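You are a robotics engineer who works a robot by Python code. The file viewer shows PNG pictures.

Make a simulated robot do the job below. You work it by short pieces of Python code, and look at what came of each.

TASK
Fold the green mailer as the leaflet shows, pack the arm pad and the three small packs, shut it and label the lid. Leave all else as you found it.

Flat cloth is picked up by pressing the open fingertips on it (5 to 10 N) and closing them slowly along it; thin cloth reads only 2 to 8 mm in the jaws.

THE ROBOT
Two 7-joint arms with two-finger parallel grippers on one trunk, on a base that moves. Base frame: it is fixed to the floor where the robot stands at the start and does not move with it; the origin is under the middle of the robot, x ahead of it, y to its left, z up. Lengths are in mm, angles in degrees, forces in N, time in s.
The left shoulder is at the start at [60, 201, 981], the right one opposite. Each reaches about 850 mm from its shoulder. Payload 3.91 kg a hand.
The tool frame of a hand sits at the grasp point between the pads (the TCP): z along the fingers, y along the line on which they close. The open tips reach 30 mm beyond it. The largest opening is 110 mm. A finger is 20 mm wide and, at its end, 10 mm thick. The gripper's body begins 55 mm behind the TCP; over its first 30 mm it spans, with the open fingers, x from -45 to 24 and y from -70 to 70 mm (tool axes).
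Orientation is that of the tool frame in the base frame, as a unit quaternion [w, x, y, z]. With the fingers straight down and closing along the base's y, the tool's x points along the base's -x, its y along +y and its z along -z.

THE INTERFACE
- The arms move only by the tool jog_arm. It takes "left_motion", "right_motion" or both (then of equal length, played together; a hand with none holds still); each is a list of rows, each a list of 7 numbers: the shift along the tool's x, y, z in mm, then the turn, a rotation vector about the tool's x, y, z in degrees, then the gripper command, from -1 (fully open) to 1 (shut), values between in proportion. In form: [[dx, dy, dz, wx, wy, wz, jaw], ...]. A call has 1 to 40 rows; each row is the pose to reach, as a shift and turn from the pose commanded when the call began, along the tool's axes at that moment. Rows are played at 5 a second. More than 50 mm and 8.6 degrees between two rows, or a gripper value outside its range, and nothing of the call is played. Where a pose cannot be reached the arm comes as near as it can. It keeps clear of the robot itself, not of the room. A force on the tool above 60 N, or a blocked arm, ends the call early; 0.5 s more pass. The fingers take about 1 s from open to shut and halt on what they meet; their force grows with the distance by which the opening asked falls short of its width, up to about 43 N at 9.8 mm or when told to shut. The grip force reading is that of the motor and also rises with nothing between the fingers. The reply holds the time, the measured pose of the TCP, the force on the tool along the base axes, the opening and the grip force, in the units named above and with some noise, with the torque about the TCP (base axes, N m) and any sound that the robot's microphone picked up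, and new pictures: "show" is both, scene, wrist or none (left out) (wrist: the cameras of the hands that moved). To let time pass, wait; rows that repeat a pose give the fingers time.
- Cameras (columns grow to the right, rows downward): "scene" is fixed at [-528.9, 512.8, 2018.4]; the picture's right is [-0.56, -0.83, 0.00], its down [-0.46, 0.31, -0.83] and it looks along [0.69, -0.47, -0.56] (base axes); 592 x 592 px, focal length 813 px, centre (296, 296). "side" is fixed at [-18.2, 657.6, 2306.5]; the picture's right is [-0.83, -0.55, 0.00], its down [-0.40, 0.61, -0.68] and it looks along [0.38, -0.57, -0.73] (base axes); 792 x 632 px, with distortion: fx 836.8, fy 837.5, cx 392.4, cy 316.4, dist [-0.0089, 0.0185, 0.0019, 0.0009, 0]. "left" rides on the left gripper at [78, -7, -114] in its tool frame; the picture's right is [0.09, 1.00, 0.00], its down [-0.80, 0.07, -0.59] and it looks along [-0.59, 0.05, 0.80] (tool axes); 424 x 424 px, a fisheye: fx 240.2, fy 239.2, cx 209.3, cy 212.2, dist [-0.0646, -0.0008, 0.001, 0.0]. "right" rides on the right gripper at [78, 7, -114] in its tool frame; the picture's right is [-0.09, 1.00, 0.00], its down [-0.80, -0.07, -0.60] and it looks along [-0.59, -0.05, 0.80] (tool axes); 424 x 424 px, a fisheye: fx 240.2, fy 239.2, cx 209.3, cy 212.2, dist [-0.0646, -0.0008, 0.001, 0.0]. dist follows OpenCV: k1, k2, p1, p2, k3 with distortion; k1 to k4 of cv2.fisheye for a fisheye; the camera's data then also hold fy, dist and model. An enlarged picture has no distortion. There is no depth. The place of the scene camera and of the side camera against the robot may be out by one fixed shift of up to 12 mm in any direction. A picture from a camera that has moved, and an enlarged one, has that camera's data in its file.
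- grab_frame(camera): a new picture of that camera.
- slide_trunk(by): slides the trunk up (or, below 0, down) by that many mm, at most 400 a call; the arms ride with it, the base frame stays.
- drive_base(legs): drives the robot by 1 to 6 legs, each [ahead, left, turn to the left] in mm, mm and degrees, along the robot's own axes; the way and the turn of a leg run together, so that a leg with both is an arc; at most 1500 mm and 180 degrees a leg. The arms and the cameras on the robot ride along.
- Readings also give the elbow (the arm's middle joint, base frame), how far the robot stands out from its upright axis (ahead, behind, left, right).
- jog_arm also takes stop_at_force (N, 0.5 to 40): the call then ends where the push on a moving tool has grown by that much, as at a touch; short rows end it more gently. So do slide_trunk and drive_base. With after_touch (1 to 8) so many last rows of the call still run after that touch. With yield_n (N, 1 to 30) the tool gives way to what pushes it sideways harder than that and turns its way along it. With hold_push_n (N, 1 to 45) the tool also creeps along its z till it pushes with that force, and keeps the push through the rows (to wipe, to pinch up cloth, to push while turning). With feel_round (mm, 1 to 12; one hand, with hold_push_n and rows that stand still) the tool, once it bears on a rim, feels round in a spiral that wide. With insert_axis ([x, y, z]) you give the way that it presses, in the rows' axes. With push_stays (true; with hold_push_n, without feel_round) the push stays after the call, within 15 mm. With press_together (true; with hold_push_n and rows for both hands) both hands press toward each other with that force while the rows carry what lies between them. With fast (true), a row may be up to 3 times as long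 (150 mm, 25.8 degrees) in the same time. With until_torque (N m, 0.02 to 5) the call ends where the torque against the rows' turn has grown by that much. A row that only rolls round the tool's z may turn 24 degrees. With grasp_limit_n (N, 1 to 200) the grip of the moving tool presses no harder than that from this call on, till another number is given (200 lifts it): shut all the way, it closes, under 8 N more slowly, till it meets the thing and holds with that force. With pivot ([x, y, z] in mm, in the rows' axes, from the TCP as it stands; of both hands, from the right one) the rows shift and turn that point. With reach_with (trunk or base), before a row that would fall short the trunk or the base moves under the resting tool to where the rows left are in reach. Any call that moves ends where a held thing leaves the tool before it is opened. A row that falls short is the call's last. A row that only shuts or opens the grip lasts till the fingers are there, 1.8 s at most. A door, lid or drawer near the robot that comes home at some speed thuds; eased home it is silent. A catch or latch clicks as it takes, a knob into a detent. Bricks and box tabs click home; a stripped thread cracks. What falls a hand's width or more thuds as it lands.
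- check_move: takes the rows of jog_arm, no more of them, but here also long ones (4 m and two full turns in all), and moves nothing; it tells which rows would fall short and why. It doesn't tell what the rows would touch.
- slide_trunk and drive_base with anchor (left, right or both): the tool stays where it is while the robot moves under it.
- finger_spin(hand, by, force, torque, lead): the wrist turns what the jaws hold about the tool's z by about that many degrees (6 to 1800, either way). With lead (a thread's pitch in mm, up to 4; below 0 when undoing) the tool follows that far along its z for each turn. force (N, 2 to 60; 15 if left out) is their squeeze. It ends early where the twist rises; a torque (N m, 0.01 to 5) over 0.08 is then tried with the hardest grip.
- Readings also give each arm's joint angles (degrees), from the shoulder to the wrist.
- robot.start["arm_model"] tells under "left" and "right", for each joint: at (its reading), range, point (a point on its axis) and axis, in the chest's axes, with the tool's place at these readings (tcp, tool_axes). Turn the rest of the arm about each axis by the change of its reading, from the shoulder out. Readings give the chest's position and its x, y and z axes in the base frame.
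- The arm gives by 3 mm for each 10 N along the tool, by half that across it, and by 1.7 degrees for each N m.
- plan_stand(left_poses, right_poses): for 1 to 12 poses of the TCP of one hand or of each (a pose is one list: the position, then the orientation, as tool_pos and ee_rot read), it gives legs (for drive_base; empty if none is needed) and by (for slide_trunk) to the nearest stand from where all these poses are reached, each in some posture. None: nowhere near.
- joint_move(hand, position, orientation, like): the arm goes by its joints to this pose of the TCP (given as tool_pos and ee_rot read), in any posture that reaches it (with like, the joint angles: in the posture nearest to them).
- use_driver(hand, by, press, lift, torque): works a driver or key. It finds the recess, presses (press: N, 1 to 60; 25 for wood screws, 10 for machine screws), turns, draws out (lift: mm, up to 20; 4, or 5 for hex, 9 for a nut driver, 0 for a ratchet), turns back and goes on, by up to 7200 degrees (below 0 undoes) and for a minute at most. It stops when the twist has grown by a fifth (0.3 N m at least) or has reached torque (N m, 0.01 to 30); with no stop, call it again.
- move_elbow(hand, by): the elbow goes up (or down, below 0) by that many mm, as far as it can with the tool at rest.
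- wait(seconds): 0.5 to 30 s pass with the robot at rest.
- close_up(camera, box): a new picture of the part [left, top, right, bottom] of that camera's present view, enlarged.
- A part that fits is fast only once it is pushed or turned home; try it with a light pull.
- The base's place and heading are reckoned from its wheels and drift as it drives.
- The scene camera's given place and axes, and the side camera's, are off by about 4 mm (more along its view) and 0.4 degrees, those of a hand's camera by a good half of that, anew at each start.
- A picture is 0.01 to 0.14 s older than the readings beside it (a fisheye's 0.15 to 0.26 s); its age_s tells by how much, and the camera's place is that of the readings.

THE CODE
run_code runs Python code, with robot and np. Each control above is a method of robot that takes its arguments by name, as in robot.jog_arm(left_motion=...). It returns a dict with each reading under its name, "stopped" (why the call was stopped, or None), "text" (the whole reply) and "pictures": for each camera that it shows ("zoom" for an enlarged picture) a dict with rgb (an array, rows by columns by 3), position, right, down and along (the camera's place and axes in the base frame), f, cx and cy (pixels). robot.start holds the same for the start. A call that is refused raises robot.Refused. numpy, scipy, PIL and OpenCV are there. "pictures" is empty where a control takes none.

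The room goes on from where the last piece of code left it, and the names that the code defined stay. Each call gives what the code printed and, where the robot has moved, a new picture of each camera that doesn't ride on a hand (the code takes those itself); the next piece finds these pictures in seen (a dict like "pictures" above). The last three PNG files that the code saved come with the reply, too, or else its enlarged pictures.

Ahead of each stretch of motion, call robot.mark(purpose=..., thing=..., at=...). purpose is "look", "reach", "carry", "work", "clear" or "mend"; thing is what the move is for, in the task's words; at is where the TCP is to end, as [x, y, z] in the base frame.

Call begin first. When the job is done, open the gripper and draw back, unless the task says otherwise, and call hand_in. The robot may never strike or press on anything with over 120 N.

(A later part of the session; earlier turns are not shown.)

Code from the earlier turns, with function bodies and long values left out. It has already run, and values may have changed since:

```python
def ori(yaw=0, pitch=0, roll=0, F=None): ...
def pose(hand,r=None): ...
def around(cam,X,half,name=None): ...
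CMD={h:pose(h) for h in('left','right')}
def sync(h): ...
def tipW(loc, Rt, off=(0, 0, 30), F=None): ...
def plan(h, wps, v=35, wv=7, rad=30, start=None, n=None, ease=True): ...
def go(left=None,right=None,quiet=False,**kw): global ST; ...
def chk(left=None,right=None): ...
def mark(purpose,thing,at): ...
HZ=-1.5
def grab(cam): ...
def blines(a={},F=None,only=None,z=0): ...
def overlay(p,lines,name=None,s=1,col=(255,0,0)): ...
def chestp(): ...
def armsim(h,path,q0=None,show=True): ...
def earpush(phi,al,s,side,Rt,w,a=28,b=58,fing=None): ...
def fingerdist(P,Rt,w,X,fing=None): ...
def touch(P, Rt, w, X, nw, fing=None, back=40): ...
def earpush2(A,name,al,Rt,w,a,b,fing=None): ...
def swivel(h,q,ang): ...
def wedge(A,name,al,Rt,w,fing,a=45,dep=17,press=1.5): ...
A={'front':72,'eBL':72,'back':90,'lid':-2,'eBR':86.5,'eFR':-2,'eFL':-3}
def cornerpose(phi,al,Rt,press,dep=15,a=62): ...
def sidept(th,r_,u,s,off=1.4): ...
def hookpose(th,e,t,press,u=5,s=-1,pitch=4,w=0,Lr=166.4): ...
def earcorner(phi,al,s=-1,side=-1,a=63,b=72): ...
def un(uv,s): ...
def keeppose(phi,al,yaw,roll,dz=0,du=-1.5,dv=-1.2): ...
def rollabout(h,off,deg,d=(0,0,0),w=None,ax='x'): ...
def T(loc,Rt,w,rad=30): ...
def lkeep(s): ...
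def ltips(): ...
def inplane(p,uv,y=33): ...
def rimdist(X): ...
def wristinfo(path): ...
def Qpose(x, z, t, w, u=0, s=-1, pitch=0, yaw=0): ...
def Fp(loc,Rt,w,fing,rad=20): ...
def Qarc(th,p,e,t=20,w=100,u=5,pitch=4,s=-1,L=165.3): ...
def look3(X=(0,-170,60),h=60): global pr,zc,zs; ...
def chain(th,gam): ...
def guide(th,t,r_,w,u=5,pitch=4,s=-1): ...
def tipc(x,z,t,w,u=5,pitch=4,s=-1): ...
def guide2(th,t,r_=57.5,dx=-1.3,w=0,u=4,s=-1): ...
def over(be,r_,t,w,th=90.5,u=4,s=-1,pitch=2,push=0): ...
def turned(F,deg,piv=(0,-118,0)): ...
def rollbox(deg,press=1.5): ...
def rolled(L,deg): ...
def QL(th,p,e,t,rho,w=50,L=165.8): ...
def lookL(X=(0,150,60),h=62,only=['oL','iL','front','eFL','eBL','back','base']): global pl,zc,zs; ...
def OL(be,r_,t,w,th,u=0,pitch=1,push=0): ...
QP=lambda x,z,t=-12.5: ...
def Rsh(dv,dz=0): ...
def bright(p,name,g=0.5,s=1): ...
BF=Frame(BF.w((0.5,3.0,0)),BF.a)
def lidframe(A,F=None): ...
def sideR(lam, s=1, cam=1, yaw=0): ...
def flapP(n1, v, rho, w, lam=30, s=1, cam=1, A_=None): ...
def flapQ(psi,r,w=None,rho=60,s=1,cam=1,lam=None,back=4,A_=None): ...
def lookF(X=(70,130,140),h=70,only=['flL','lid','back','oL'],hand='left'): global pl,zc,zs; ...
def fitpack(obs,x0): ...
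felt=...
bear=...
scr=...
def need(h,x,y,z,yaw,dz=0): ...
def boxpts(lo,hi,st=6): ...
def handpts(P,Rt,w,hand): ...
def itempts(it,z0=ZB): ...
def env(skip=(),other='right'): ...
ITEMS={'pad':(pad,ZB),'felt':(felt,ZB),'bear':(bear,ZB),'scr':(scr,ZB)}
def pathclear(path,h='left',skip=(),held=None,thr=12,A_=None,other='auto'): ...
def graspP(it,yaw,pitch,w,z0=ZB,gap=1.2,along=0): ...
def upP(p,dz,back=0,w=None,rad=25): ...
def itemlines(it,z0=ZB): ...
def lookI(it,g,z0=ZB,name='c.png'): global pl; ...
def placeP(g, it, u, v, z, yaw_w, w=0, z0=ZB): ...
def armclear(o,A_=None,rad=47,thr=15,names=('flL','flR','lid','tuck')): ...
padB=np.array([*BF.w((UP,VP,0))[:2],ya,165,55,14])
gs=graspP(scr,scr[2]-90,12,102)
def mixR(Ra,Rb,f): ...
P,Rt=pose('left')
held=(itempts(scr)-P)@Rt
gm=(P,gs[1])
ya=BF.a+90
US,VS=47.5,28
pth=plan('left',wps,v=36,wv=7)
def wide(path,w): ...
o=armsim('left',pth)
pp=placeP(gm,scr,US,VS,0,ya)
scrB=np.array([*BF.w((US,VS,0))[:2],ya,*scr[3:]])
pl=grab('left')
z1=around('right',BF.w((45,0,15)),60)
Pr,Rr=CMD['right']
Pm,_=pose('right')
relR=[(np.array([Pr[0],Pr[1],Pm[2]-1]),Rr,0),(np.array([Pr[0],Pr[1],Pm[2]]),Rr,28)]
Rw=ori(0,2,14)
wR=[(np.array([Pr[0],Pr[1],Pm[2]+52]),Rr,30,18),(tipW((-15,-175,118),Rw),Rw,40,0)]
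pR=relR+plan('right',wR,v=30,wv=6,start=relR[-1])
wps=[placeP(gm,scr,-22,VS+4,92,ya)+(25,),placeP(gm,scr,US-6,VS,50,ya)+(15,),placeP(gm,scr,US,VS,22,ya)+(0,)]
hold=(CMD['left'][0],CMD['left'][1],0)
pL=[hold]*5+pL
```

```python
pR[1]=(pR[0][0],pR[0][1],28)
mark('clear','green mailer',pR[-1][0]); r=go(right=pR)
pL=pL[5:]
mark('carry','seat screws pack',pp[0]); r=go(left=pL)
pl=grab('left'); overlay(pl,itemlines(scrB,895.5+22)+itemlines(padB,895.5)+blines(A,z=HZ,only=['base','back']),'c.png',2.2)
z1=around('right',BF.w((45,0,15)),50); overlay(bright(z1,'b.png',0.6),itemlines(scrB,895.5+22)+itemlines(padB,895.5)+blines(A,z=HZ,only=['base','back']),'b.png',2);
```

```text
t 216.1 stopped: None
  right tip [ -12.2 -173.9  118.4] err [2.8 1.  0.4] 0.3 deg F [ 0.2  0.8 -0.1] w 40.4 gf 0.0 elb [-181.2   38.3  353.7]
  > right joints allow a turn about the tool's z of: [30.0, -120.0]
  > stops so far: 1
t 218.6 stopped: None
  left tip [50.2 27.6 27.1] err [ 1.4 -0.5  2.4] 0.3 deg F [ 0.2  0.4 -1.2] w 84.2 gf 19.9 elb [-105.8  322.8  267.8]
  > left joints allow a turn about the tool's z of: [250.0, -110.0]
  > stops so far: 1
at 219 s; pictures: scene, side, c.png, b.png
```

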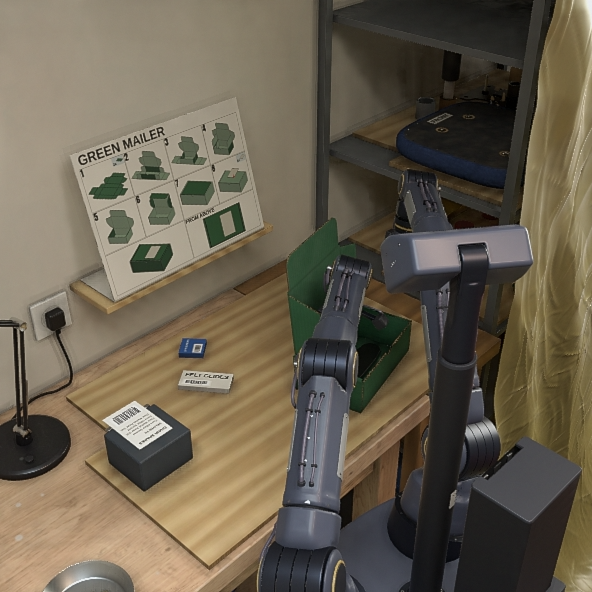

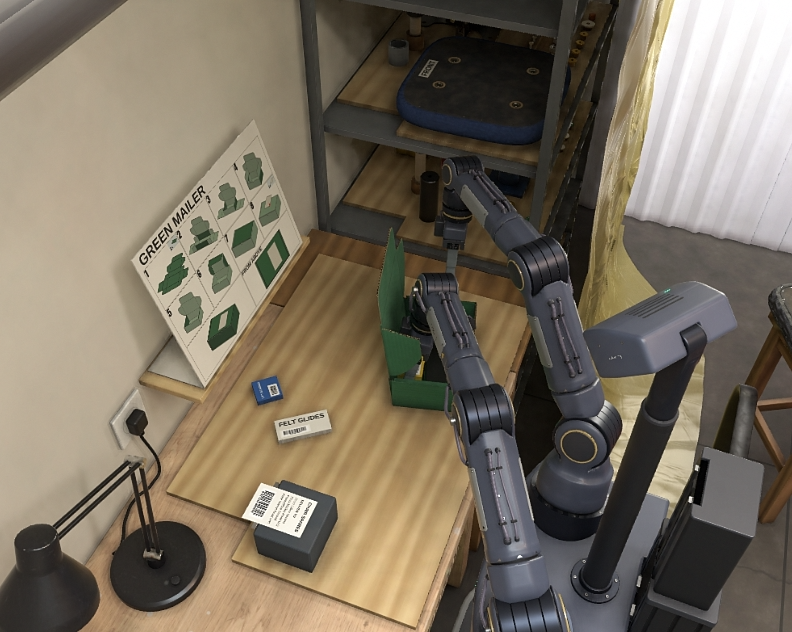

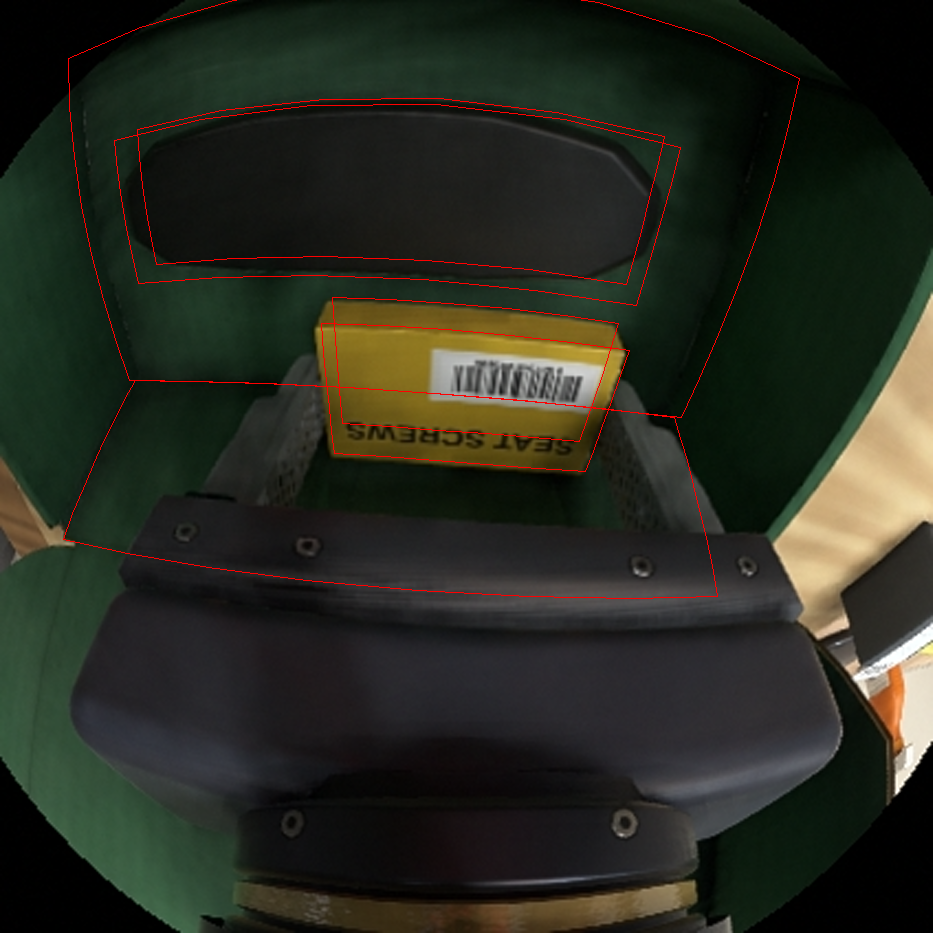

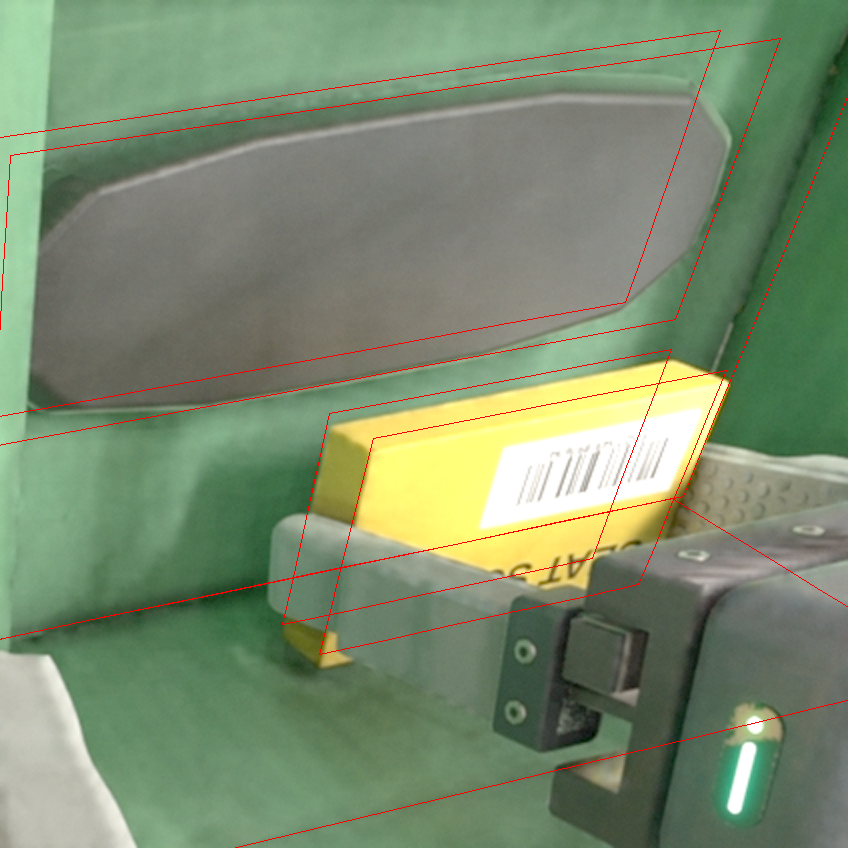

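```python
r=go(left=[placeP(gm,scr,US-1,VS,z,ya) for z in(13,5,0,-2.6)])
ITEMS['scr']=(scrB,895.5)
gf_=graspP(felt,felt[2],10,70)
Pc,Rc=CMD['left']; rel=[(Pc,Rc,95)]
wps=[(Pc+BF.R@np.array([-10,0,42]),Rc,95,15),(Pc+BF.R@np.array([-75,8,98]),Rc,88,28),(tipW((-42,150,108),Rc),Rc,74,45),(tipW((40,215,95),mixR(Rc,gf_[1],.4)),mixR(Rc,gf_[1],.4),70,60),upP(gf_,55,5,rad=40),gf_+(0,)]
pth=plan('left',wps,v=38,wv=7,start=rel[0]); print(len(pth)); pathclear(pth); o=armsim('left',pth); armclear(o)
chk(left=rel+pth);
```

```text
t 219.7 stopped: None
  left tip [50.  26.6  3.9] err [ 2.3 -1.5  3.8] 0.4 deg F [-1.1 -0.8 -1.5] w 84.2 gf 19.8 elb [-105.9  322.3  267.8]
  > left joints allow a turn about the tool's z of: [250.0, -110.0]
  > stops so far: 1
18
  0 [43.7 28.2 18. ] ['scr:tip- 4,tip+ 4']
  16 [249.8 201.3  18.3] ['felt:tip+ 12,tip- 12']
  17 [250.  201.4  -0.1] ['felt:tip+ 9,tip- 9']
max err 0.0 tarp axis dist min 252 end q [-38.   65.4 -17.6  45.2 -11.   76.8  69.5] elbow [ -8.2 399.5 283.2]
19 rows: every row is in reach
at 220 s; pictures: scene, side
```

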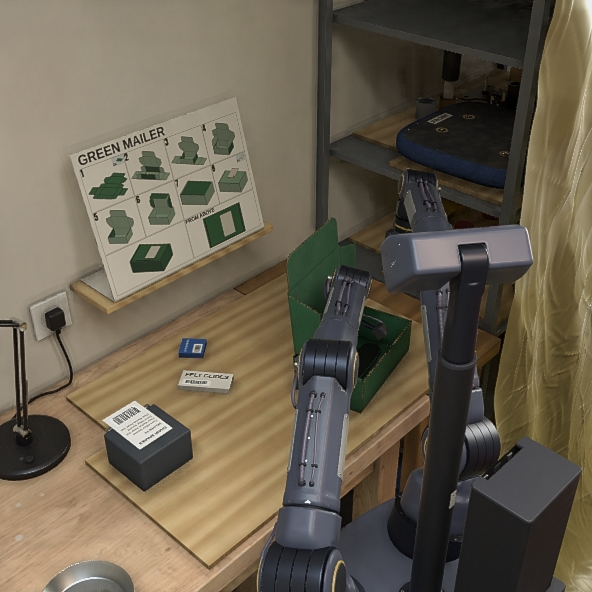

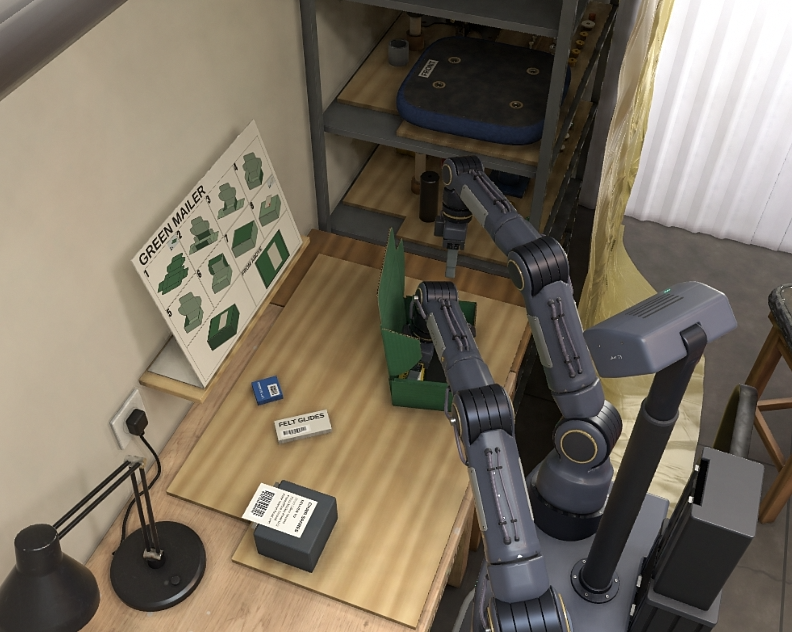

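```python
mark('clear','seat screws pack',rel[0][0]); r=go(left=rel,quiet=True)
mark('reach','felt glides pack',gf_[0]); r=go(left=pth[:-2])
lookI(felt,gf_)
zs=around('side',BF.w((0,0,30)),60); overlay(zs,itemlines(padB,895.5)+itemlines(scrB,895.5)+blines(A,z=HZ,only=['oL','oR','front']),'b.png',1.2);
```

```text
t 224.2 stopped: None
  left tip [244.  203.4  54.6] err [1.8 1.7 3.8] 0.7 deg F [-0.1  0.6 -0.2] w 70.4 gf 0.1 elb [-16.6 408.7 297.7]
  > left joints allow a turn about the tool's z of: [250.0, -110.0]
  > stops so far: 1
at 224 s; pictures: scene, side, c.png, b.png
```

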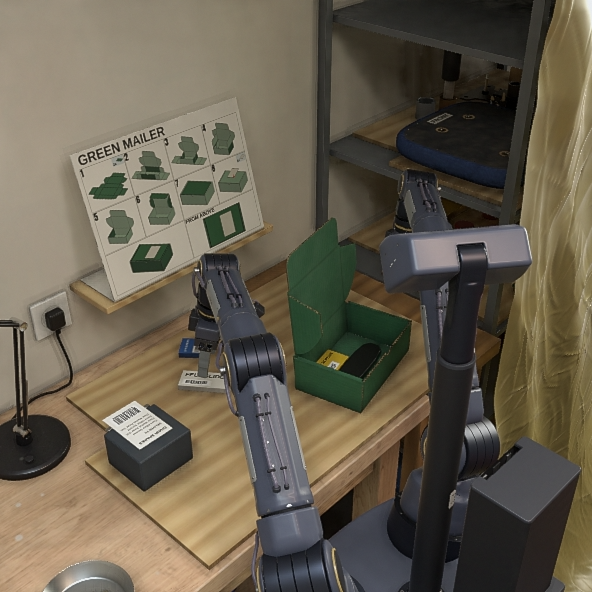

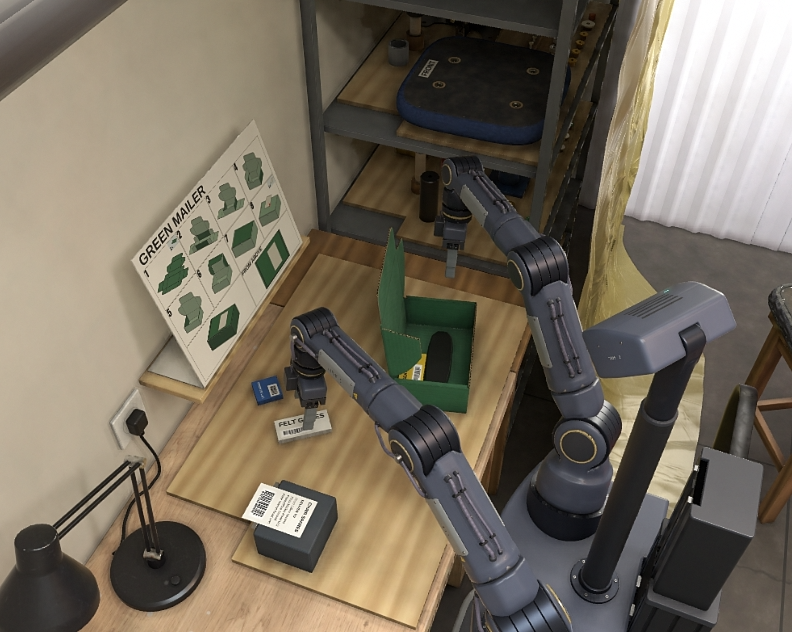

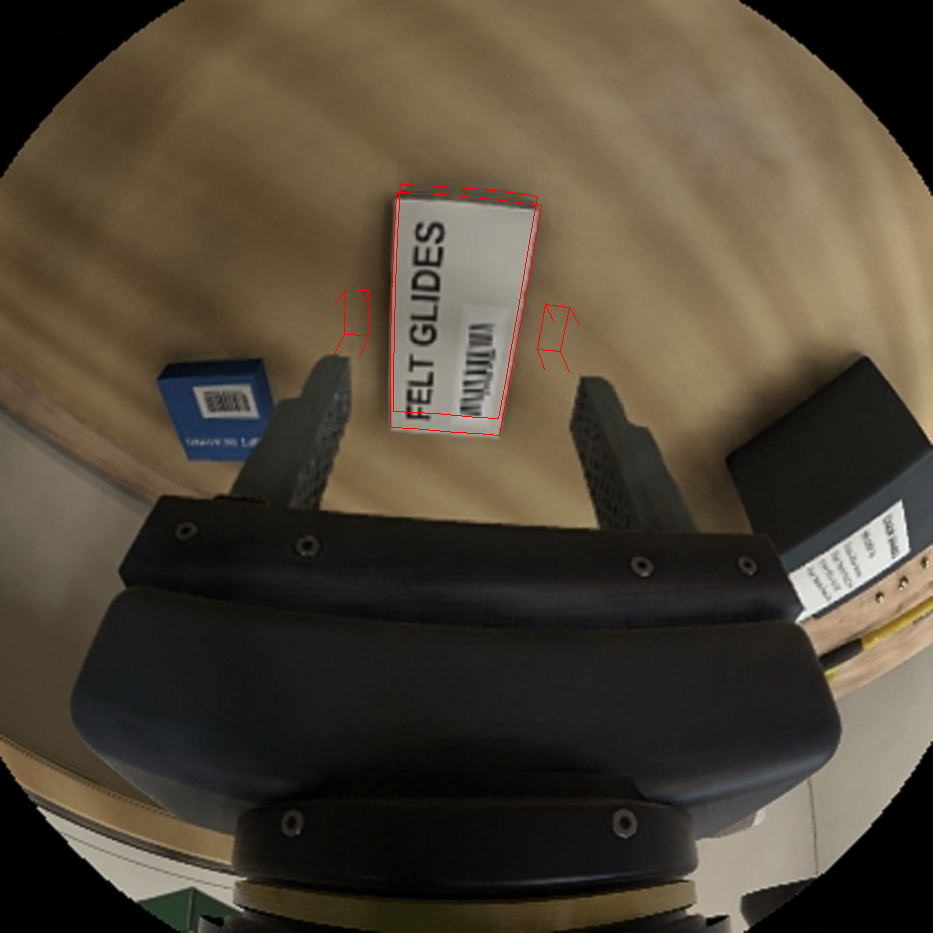

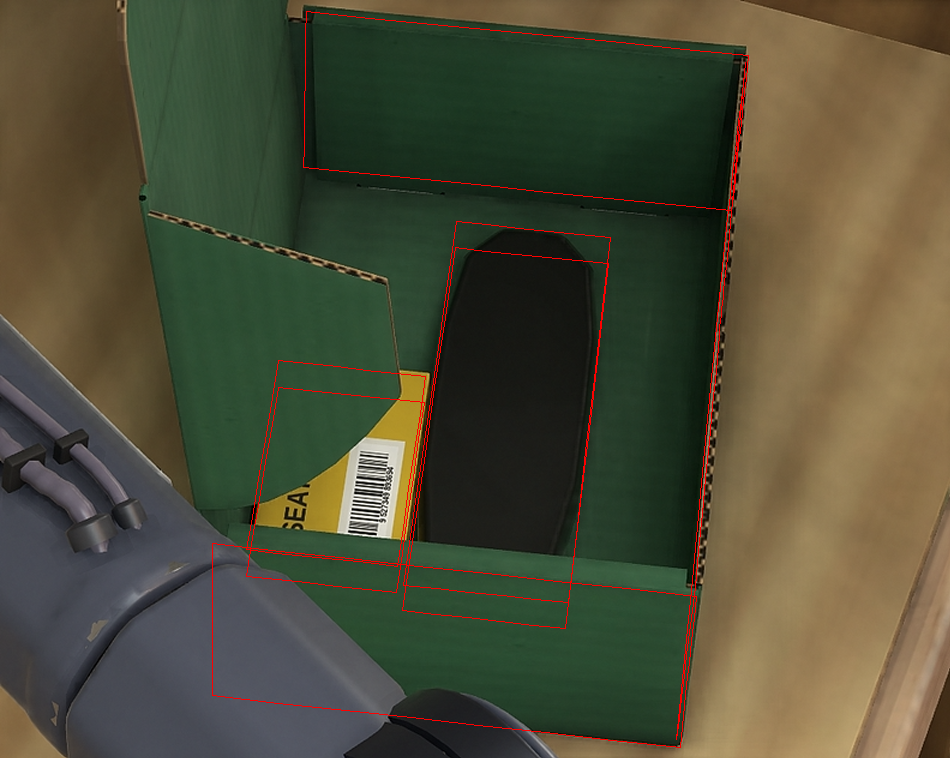

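```python
CMD['left']=(CMD['left'][0]+BF.R@np.array([1.5,0.5,2.2]),CMD['left'][1])
r=go(left=plan('left',[gf_+(0,)],v=24),quiet=True)
r=go(left=[(gf_[0],gf_[1],0)],grasp_limit_n=20)
P,Rt=pose('left'); held=(itempts(felt)-P)@Rt; gm=(P,gf_[1]); ya=BF.a; UF,VF,ZF=10,26,14.4
wps=[upP(gf_,65,w=0,rad=50),placeP(gm,felt,20,240,98,ya+14)+(50,),placeP(gm,felt,-48,160,102,ya)+(40,),placeP(gm,felt,-46,62,100,ya)+(25,),placeP(gm,felt,-8,VF+2,98,ya)+(20,),placeP(gm,felt,UF,VF,58,ya)+(12,),placeP(gm,felt,UF,VF,ZF+5,ya)+(0,)]
pth=plan('left',wps,v=36,wv=7)+[placeP(gm,felt,UF,VF,ZF+z,ya) for z in(1,-1.5)]; print(len(pth))
pathclear(wide(pth,50),skip=('felt',),held=held); o=armsim('left',pth); armclear(o); chk(left=pth);
```

```text
t 227.3 stopped: None
  left tip [249.4 201.6   1. ] err [-0.5  0.1  1.1] 0.4 deg F [ 0.1 -0.6  0.3] w 48.5 gf 20.0 elb [-11.2 400.3 285.5]
  > left joints allow a turn about the tool's z of: [250.0, -110.0]
  > stops so far: 1
21
  18 [10.4 26.3 23.5] ['pad:tip+ 6,tip- 6', 'scr:tip+ 10,tip- 10', 'item-pad 6', 'item-scr 5']
  19 [10.4 26.3 19.5] ['pad:tip- 2,tip+ 2', 'scr:tip+ 6,tip- 6', 'item-pad 3', 'item-scr 2']
  20 [10.4 26.3 17. ] ['pad:tip+ -0,tip- -0', 'scr:tip+ 3,tip- 3', 'item-pad 3', 'item-scr 2']
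max err 0.0 tarp axis dist min 253 end q [-61.9  72.9  -8.8  39.8 -11.8  81.9  74.3] elbow [-120.5  323.7  277.3]
21 rows: left hand would fall short: row 14 (row 14: the arm would meet the other arm; short by 9.0 mm and 0.0 degrees; another posture of the arm reaches the last pose; with reach_with the robot looks for a place from which the rows are in reach)
at 227 s; pictures: scene, side
```

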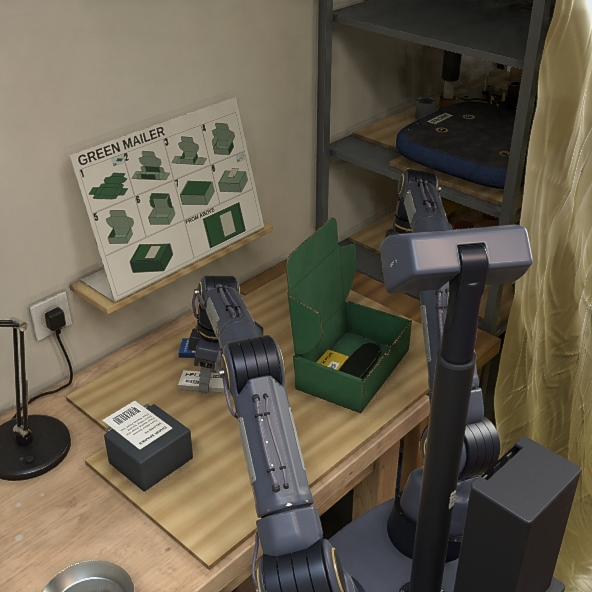

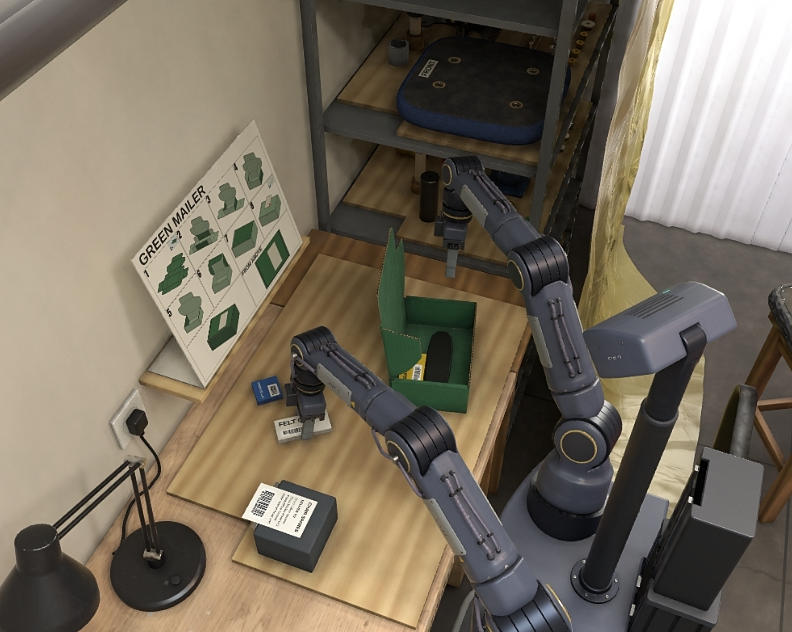

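```python
wps=[upP(gf_,65,w=0,rad=50),placeP(gm,felt,20,240,96,ya+14)+(50,),placeP(gm,felt,-30,165,98,ya)+(35,),placeP(gm,felt,-27,70,97,ya)+(25,),placeP(gm,felt,2,VF+6,92,ya)+(20,),placeP(gm,felt,UF,VF,55,ya)+(12,),placeP(gm,felt,UF,VF,ZF+5,ya)+(0,)]
pth=plan('left',wps,v=36,wv=7)+[placeP(gm,felt,UF,VF,ZF+z,ya) for z in(1,-1.2)]; print(len(pth))
pathclear(wide(pth[:-3],50),skip=('felt',),held=held); o=armsim('left',pth); armclear(o); c=chk(left=pth)
if 'every row' in c['text']:
    mark('carry','felt glides pack',pth[-1][0]); r=go(left=pth)
    feltB=np.array([*BF.w((UF,VF,0))[:2],ya,*felt[3:]])
    z1=around('right',BF.w((10,20,20)),50); overlay(bright(z1,'b.png',0.6),itemlines(feltB,895.5+ZF)+itemlines(scrB,895.5),'b.png',2);
```

```text
20
max err 0.0 tarp axis dist min 273 end q [-61.9  72.8  -8.9  39.7 -11.7  81.9  74.2] elbow [-120.7  323.6  277.4]
20 rows: every row is in reach
t 231.6 stopped: None
  left tip [ 9.1 25.9 21.3] err [-1.3 -0.4  4.1] 0.5 deg F [-0.4 -2.   5.9] w 48.4 gf 19.7 elb [-123.7  322.1  280.6]
  > left joints allow a turn about the tool's z of: [260.0, -110.0]
  > stops so far: 1
at 232 s; pictures: scene, side, b.png
```

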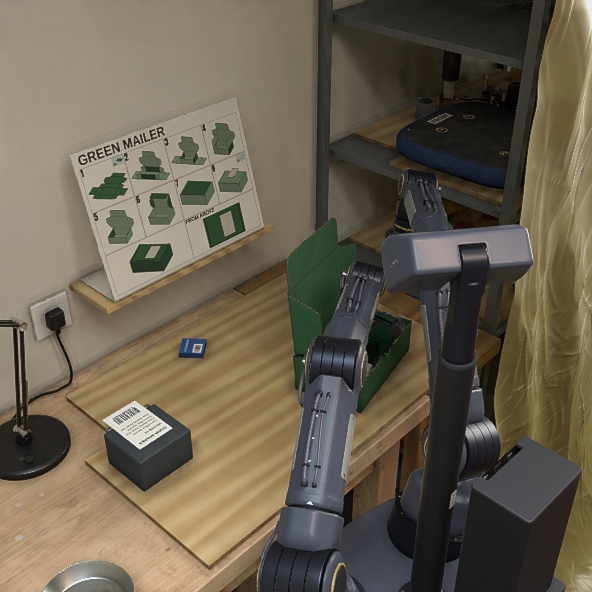

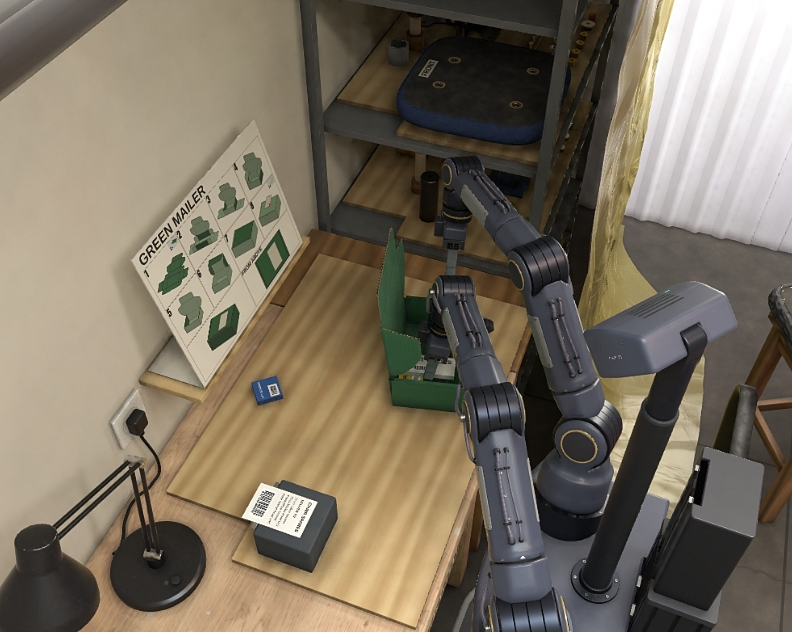

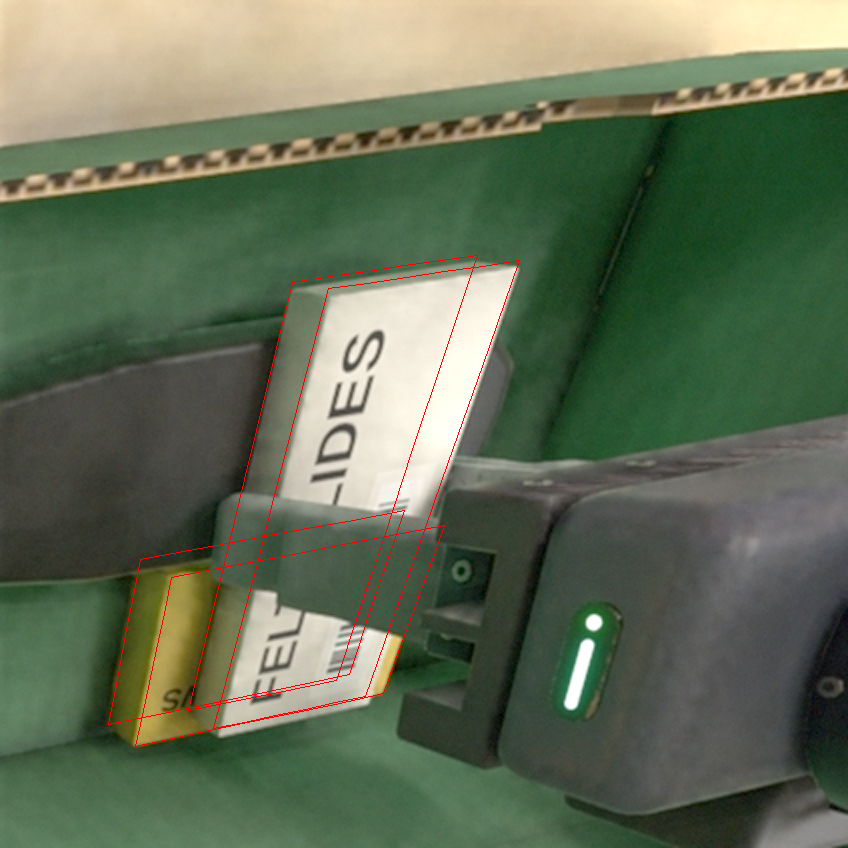

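```python
padB[5]=17; ITEMS['felt']=(feltB,895.5+17)
gb=graspP(bear,bear[2]-90,32,74,gap=1.0)
Pc,Rc=CMD['left']; Pc=Pc+np.array([0,0,2.]); rel=[(Pc,Rc,62)]
wps=[(Pc+BF.R@np.array([-8,2,45]),Rc,62,18),(Pc+BF.R@np.array([-38,30,82]),Rc,62,25),(tipW((-34,165,102),Rc),Rc,66,40),(tipW((90,215,90),mixR(Rc,gb[1],.45)),mixR(Rc,gb[1],.45),72,70),upP(gb,28,28,rad=35),gb+(0,)]
pth=plan('left',wps,v=38,wv=7,start=rel[0]); print(len(pth)); pathclear(pth); o=armsim('left',pth); armclear(o)
chk(left=rel+pth)
b2=bear.copy(); b2[2]-=90; held=(itempts(b2)-gb[0])@gb[1]
for u,v,z,dy in[(-8,-52,17,0),(-8,-50,17,10),(-6,-45,17,20),(8,26,29,30),(8,26,29,45)]:
    p=placeP(gb,b2,u,v,z,BF.a-90+dy,66); print(u,v,z,dy); pathclear([p],skip=('bear',),thr=14); armclear(armsim('left',[p]),thr=30)
```

```text
20
  0 [ 7.2 27.1 37. ] ['felt:tip- 7,tip+ 8']
  18 [341.6 124.6  20.7] ['bear:tip- 10,tip+ 10']
  19 [343.8 120.2   3.3] ['bear:tip- 8,tip+ 8,fin- 11']
max err 0.0 tarp axis dist min 265 end q [-20.3  70.3  10.1  34.8 -15.9  54.7 -22.7] elbow [ 63.3 446.9 231. ]
21 rows: every row is in reach
-8 -52 17 0
  0 [ -8.  -53.1  23.3] ['front:body 5', 'flL:wrist 14', 'iL:cam 13', 'pad:tip- 4,tip+ 5']
max err 0.0 tarp axis dist min 310 end q [-45.3  66.4  21.4  58.1 -26.7  46.   -8. ] elbow [-39.  374.8 288.8]
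  arm 0 [('flL', -2)]
-8 -50 17 10
  0 [ -7.8 -51.1  23.3] ['front:body 6,blk- 10,fin- 13', 'iL:cam 13', 'pad:tip+ 3,tip- 4']
max err 0.0 tarp axis dist min 302 end q [-49.6  64.6  15.7  60.7 -28.5  43.4   5.8] elbow [-60.3 371.7 301.9]
  arm 0 [('flL', 17)]
-6 -45 17 20
  0 [ -5.6 -46.   23.3] ['front:cam 3,body 5,blk- 6', 'iL:cam 13', 'pad:tip- 2,tip+ 2', 'felt:fin+ 13', 'scr:tip+ 9']
max err 0.0 tarp axis dist min 293 end q [-54.3  63.4   9.5  62.5 -29.6  42.4  18.9] elbow [-83.6 367.7 312.4]
8 26 29 30
  0 [ 8.6 25.  35.3] ['flL:body -9,wrist 12', 'iL:body 14', 'pad:tip- 12', 'felt:tip- 0,tip+ 0']
max err 0.0 tarp axis dist min 325 end q [-55.4  51.9   4.4  79.3 -33.2  38.2  32.9] elbow [-96.8 416.7 356.8]
8 26 29 45
  0 [ 8.8 25.2 35.3] ['flL:body 2', 'iL:body 14', 'pad:tip- 12,tip+ 14', 'felt:tip- 0,tip+ 2']
max err 0.0 tarp axis dist min 294 end q [-64.1  54.3  -4.5  76.3 -32.3  42.7  49.3] elbow [-134.4  395.5  355.8]
at 232 s; pictures: scene, side
```

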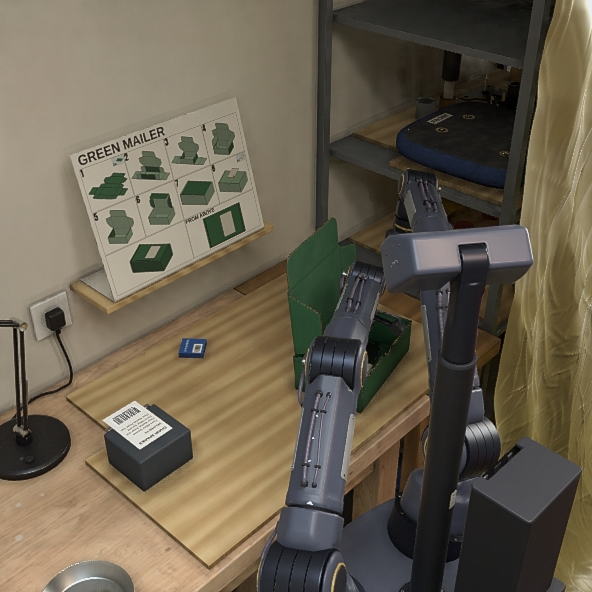

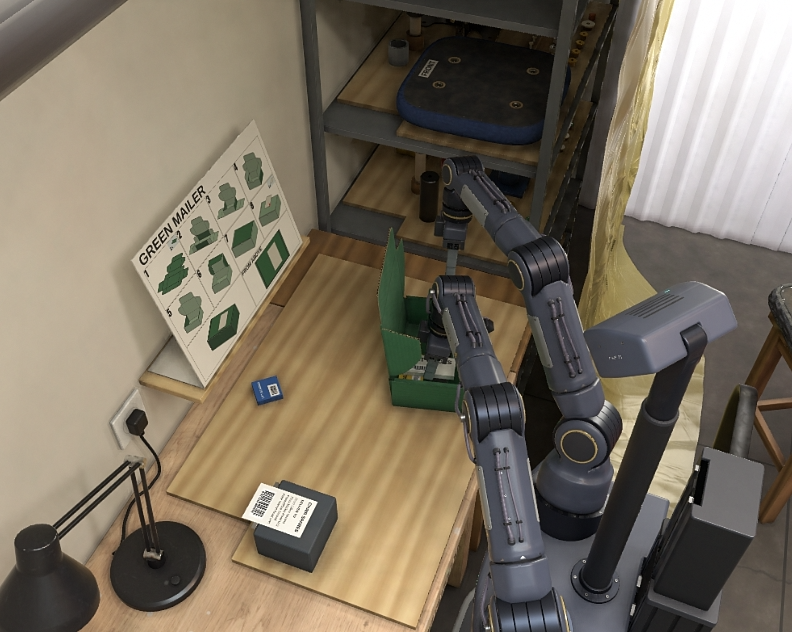

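```python
mark('clear','felt glides pack',rel[0][0]); r=go(left=[(Pc,Rc,0)]+rel,quiet=True)
mark('reach','lift bearing pack',gb[0]); r=go(left=pth[:-2])
lookI(bear,gb)
zs=around('side',BF.w((0,0,30)),60); overlay(zs,itemlines(padB,895.5)+itemlines(feltB,895.5+17)+blines(A,z=HZ,only=['oL','oR','front']),'b.png',1.2);
```

```text
t 236.7 stopped: None
  left tip [328.4 136.1  48.5] err [-1.   1.8 -1.4] 0.4 deg F [-0.4  0.3  0.6] w 79.0 gf 0.1 elb [ 46.6 468.  267.5]
  > left joints allow a turn about the tool's z of: [160.0, -210.0]
  > stops so far: 1
at 237 s; pictures: scene, side, c.png, b.png
```

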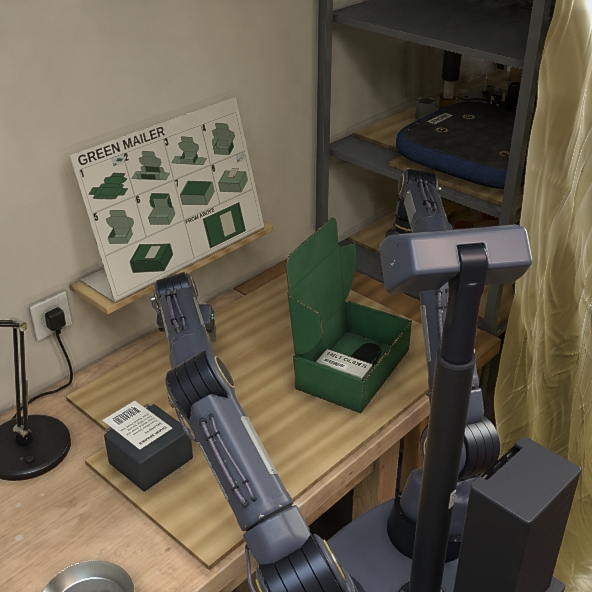

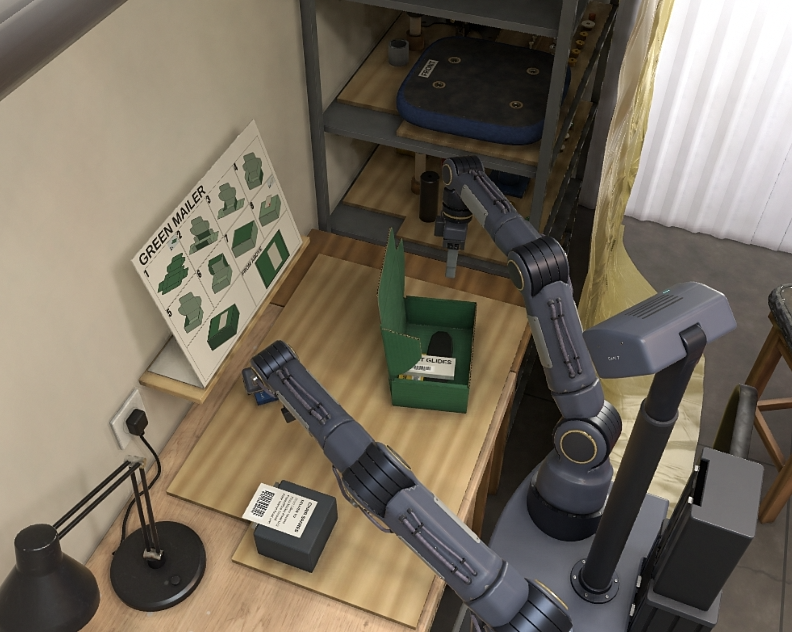

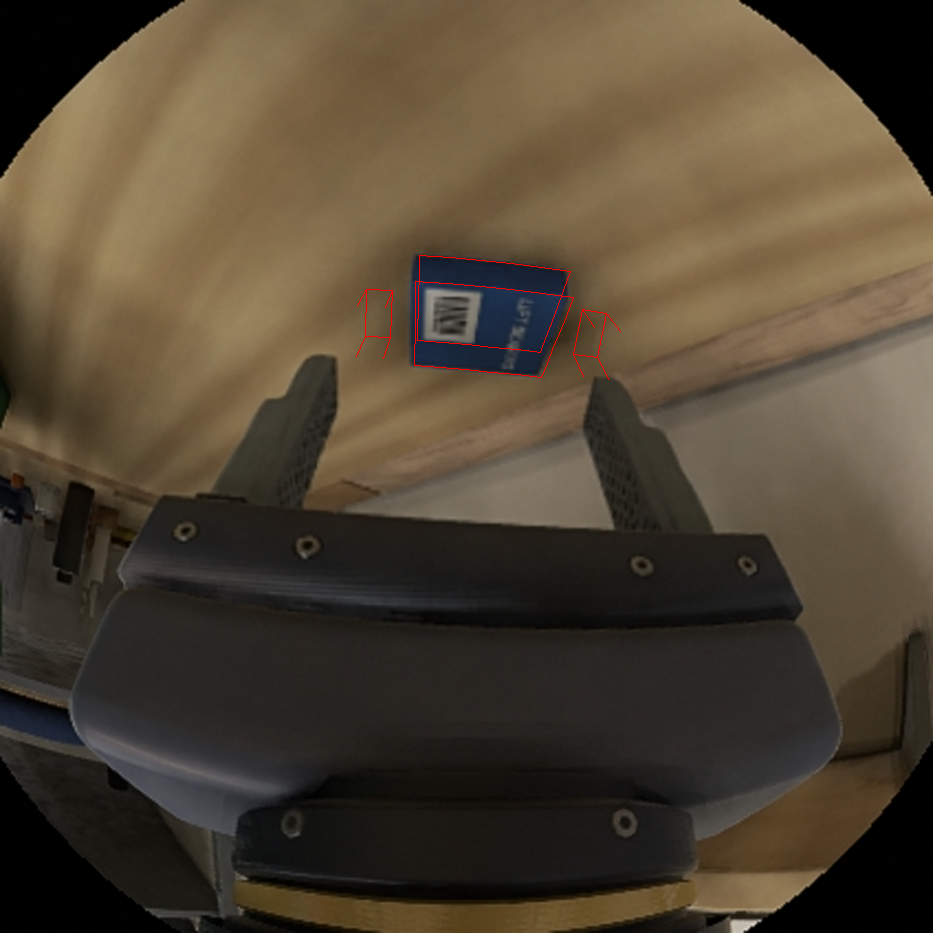

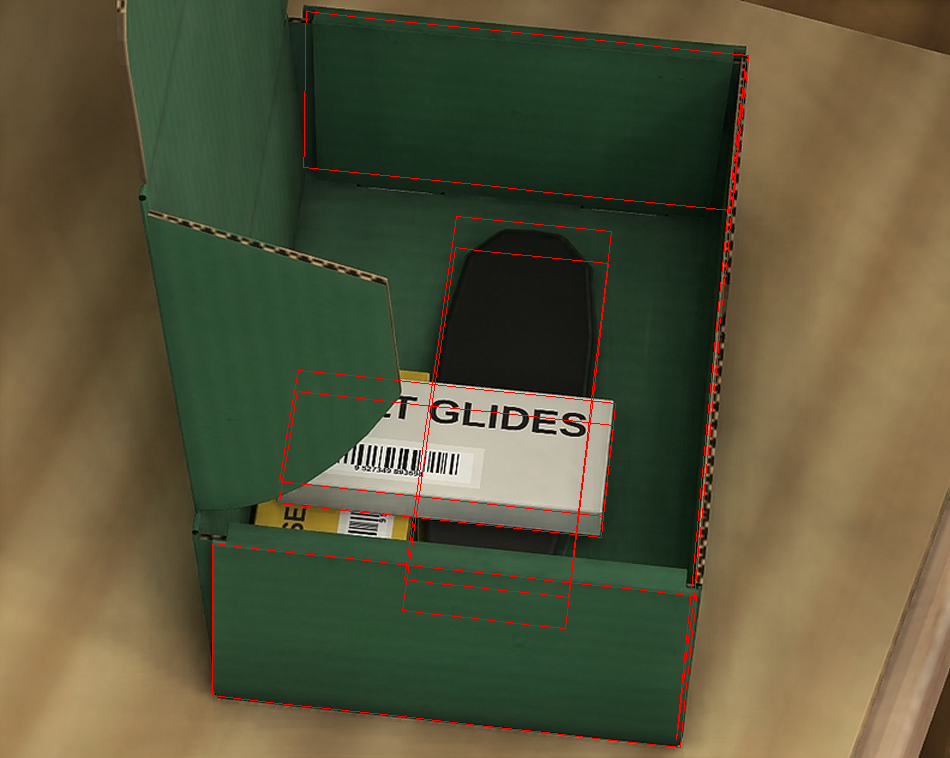

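```python
gb=(gb[0]+np.array([0,0,0.7]),gb[1],79)
r=go(left=plan('left',[gb+(0,)],v=24),quiet=True)
r=go(left=[(gb[0],gb[1],0)],grasp_limit_n=20)
P,Rt=pose('left'); held=(itempts(b2)-P)@Rt; gm=(P,gb[1]); ya=BF.a-90+10; UB,VB,ZBr=-6,-48,17
wps=[upP(gb,50,15,w=0,rad=40),placeP(gm,b2,110,185,90,ya+10)+(60,),placeP(gm,b2,-35,150,104,ya)+(45,),placeP(gm,b2,-40,20,100,ya)+(25,),placeP(gm,b2,-22,VB+14,90,ya)+(20,),placeP(gm,b2,UB,VB,55,ya)+(12,),placeP(gm,b2,UB,VB,ZBr+5,ya)+(0,)]
pth=plan('left',wps,v=36,wv=7)+[placeP(gm,b2,UB,VB,ZBr+z,ya) for z in(1,-1)]; print(len(pth))
pathclear(wide(pth,54),skip=('bear',),held=held); o=armsim('left',pth); armclear(o); c=chk(left=pth)
```

```text
t 239.8 stopped: None
  left tip [342.2 120.6   4.7] err [-1.5  0.3  0.8] 0.5 deg F [ 0.  -0.7  0.1] w 53.7 gf 20.2 elb [ 59.4 446.  234.1]
  > left joints allow a turn about the tool's z of: [160.0, -210.0]
  > stops so far: 1
23
  1 [336.4 126.9  53.8] ['ledge:body 10']
  14 [-38.7  83.3 109.7] ['flL:body 9']
  15 [-40.1  47.8 108.6] ['flL:body 7']
  20 [ -7.2 -48.4  29.8] ['front:body 9', 'pad:tip- 6,tip+ 7', 'item-pad 5', 'item-scr 10']
  21 [ -7.2 -48.4  25.8] ['front:body 6', 'iL:cam 12', 'pad:tip- 2,tip+ 3', 'item-pad 1', 'item-scr 7']
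  22 [ -7.2 -48.4  23.8] ['front:body 4', 'iL:cam 11', 'pad:tip- 0,tip+ 2', 'item-pad 1', 'item-scr 7']
max err 0.0 tarp axis dist min 285 end q [-51.9  63.8  10.9  61.2 -22.7  42.2   2.9] elbow [-70.2 371.6 307.9]
23 rows: every row is in reach
at 240 s; pictures: scene, side
```

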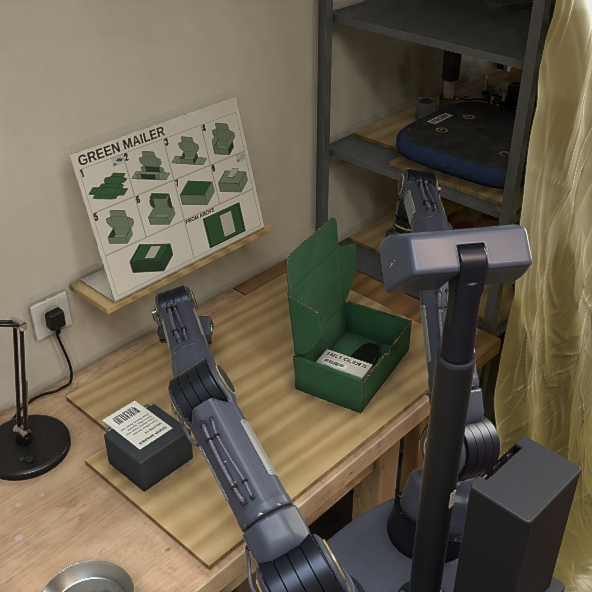

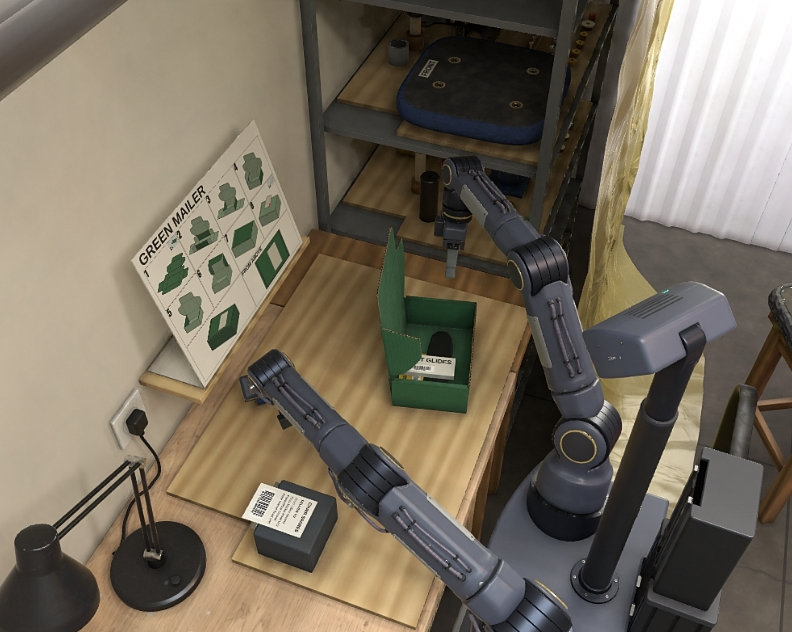

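```python
wps=[(gb[0]+np.array([-14,4,32]),gb[1],0,30),placeP(gm,b2,110,185,88,ya+10)+(60,),placeP(gm,b2,-44,152,104,ya)+(45,),placeP(gm,b2,-47,15,100,ya)+(25,),placeP(gm,b2,-20,VB+10,92,ya)+(20,),placeP(gm,b2,UB+2,VB,55,ya)+(12,),placeP(gm,b2,UB+2,VB,ZBr+5,ya)+(0,)]
pth=plan('left',wps,v=36,wv=7)+[placeP(gm,b2,UB+2,VB,ZBr+z,ya) for z in(1,-1)]; print(len(pth))
pathclear(wide(pth[:-3],54),skip=('bear',),held=held); o=armsim('left',pth); armclear(o); c=chk(left=pth)
if 'every row' in c['text']:
    mark('carry','lift bearing pack',pth[-1][0]); r=go(left=pth)
    bearB=np.array([*BF.w((UB+2,VB,0))[:2],ya,*bear[3:]])
    z1=around('right',BF.w((0,-30,20)),60); overlay(bright(z1,'b.png',0.6),itemlines(bearB,895.5+17)+itemlines(feltB,895.5+17),'b.png',2);
```

```text
23
  14 [-46.9  72.2 109.4] ['flL:body 11']
max err 0.0 tarp axis dist min 280 end q [-51.6  63.9  11.1  61.  -22.8  42.4   2.7] elbow [-69.1 371.7 307.3]
23 rows: every row is in reach
t 244.7 stopped: None
  left tip [ -5.2 -48.8  22.8] err [ 0.1 -0.5 -0.9] 0.5 deg F [-0.2  0.5 -0.4] w 54.0 gf 19.8 elb [-71.9 375.1 307.3]
  > left joints allow a turn about the tool's z of: [190.0, -200.0]
  > stops so far: 1
at 245 s; pictures: scene, side, b.png
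```

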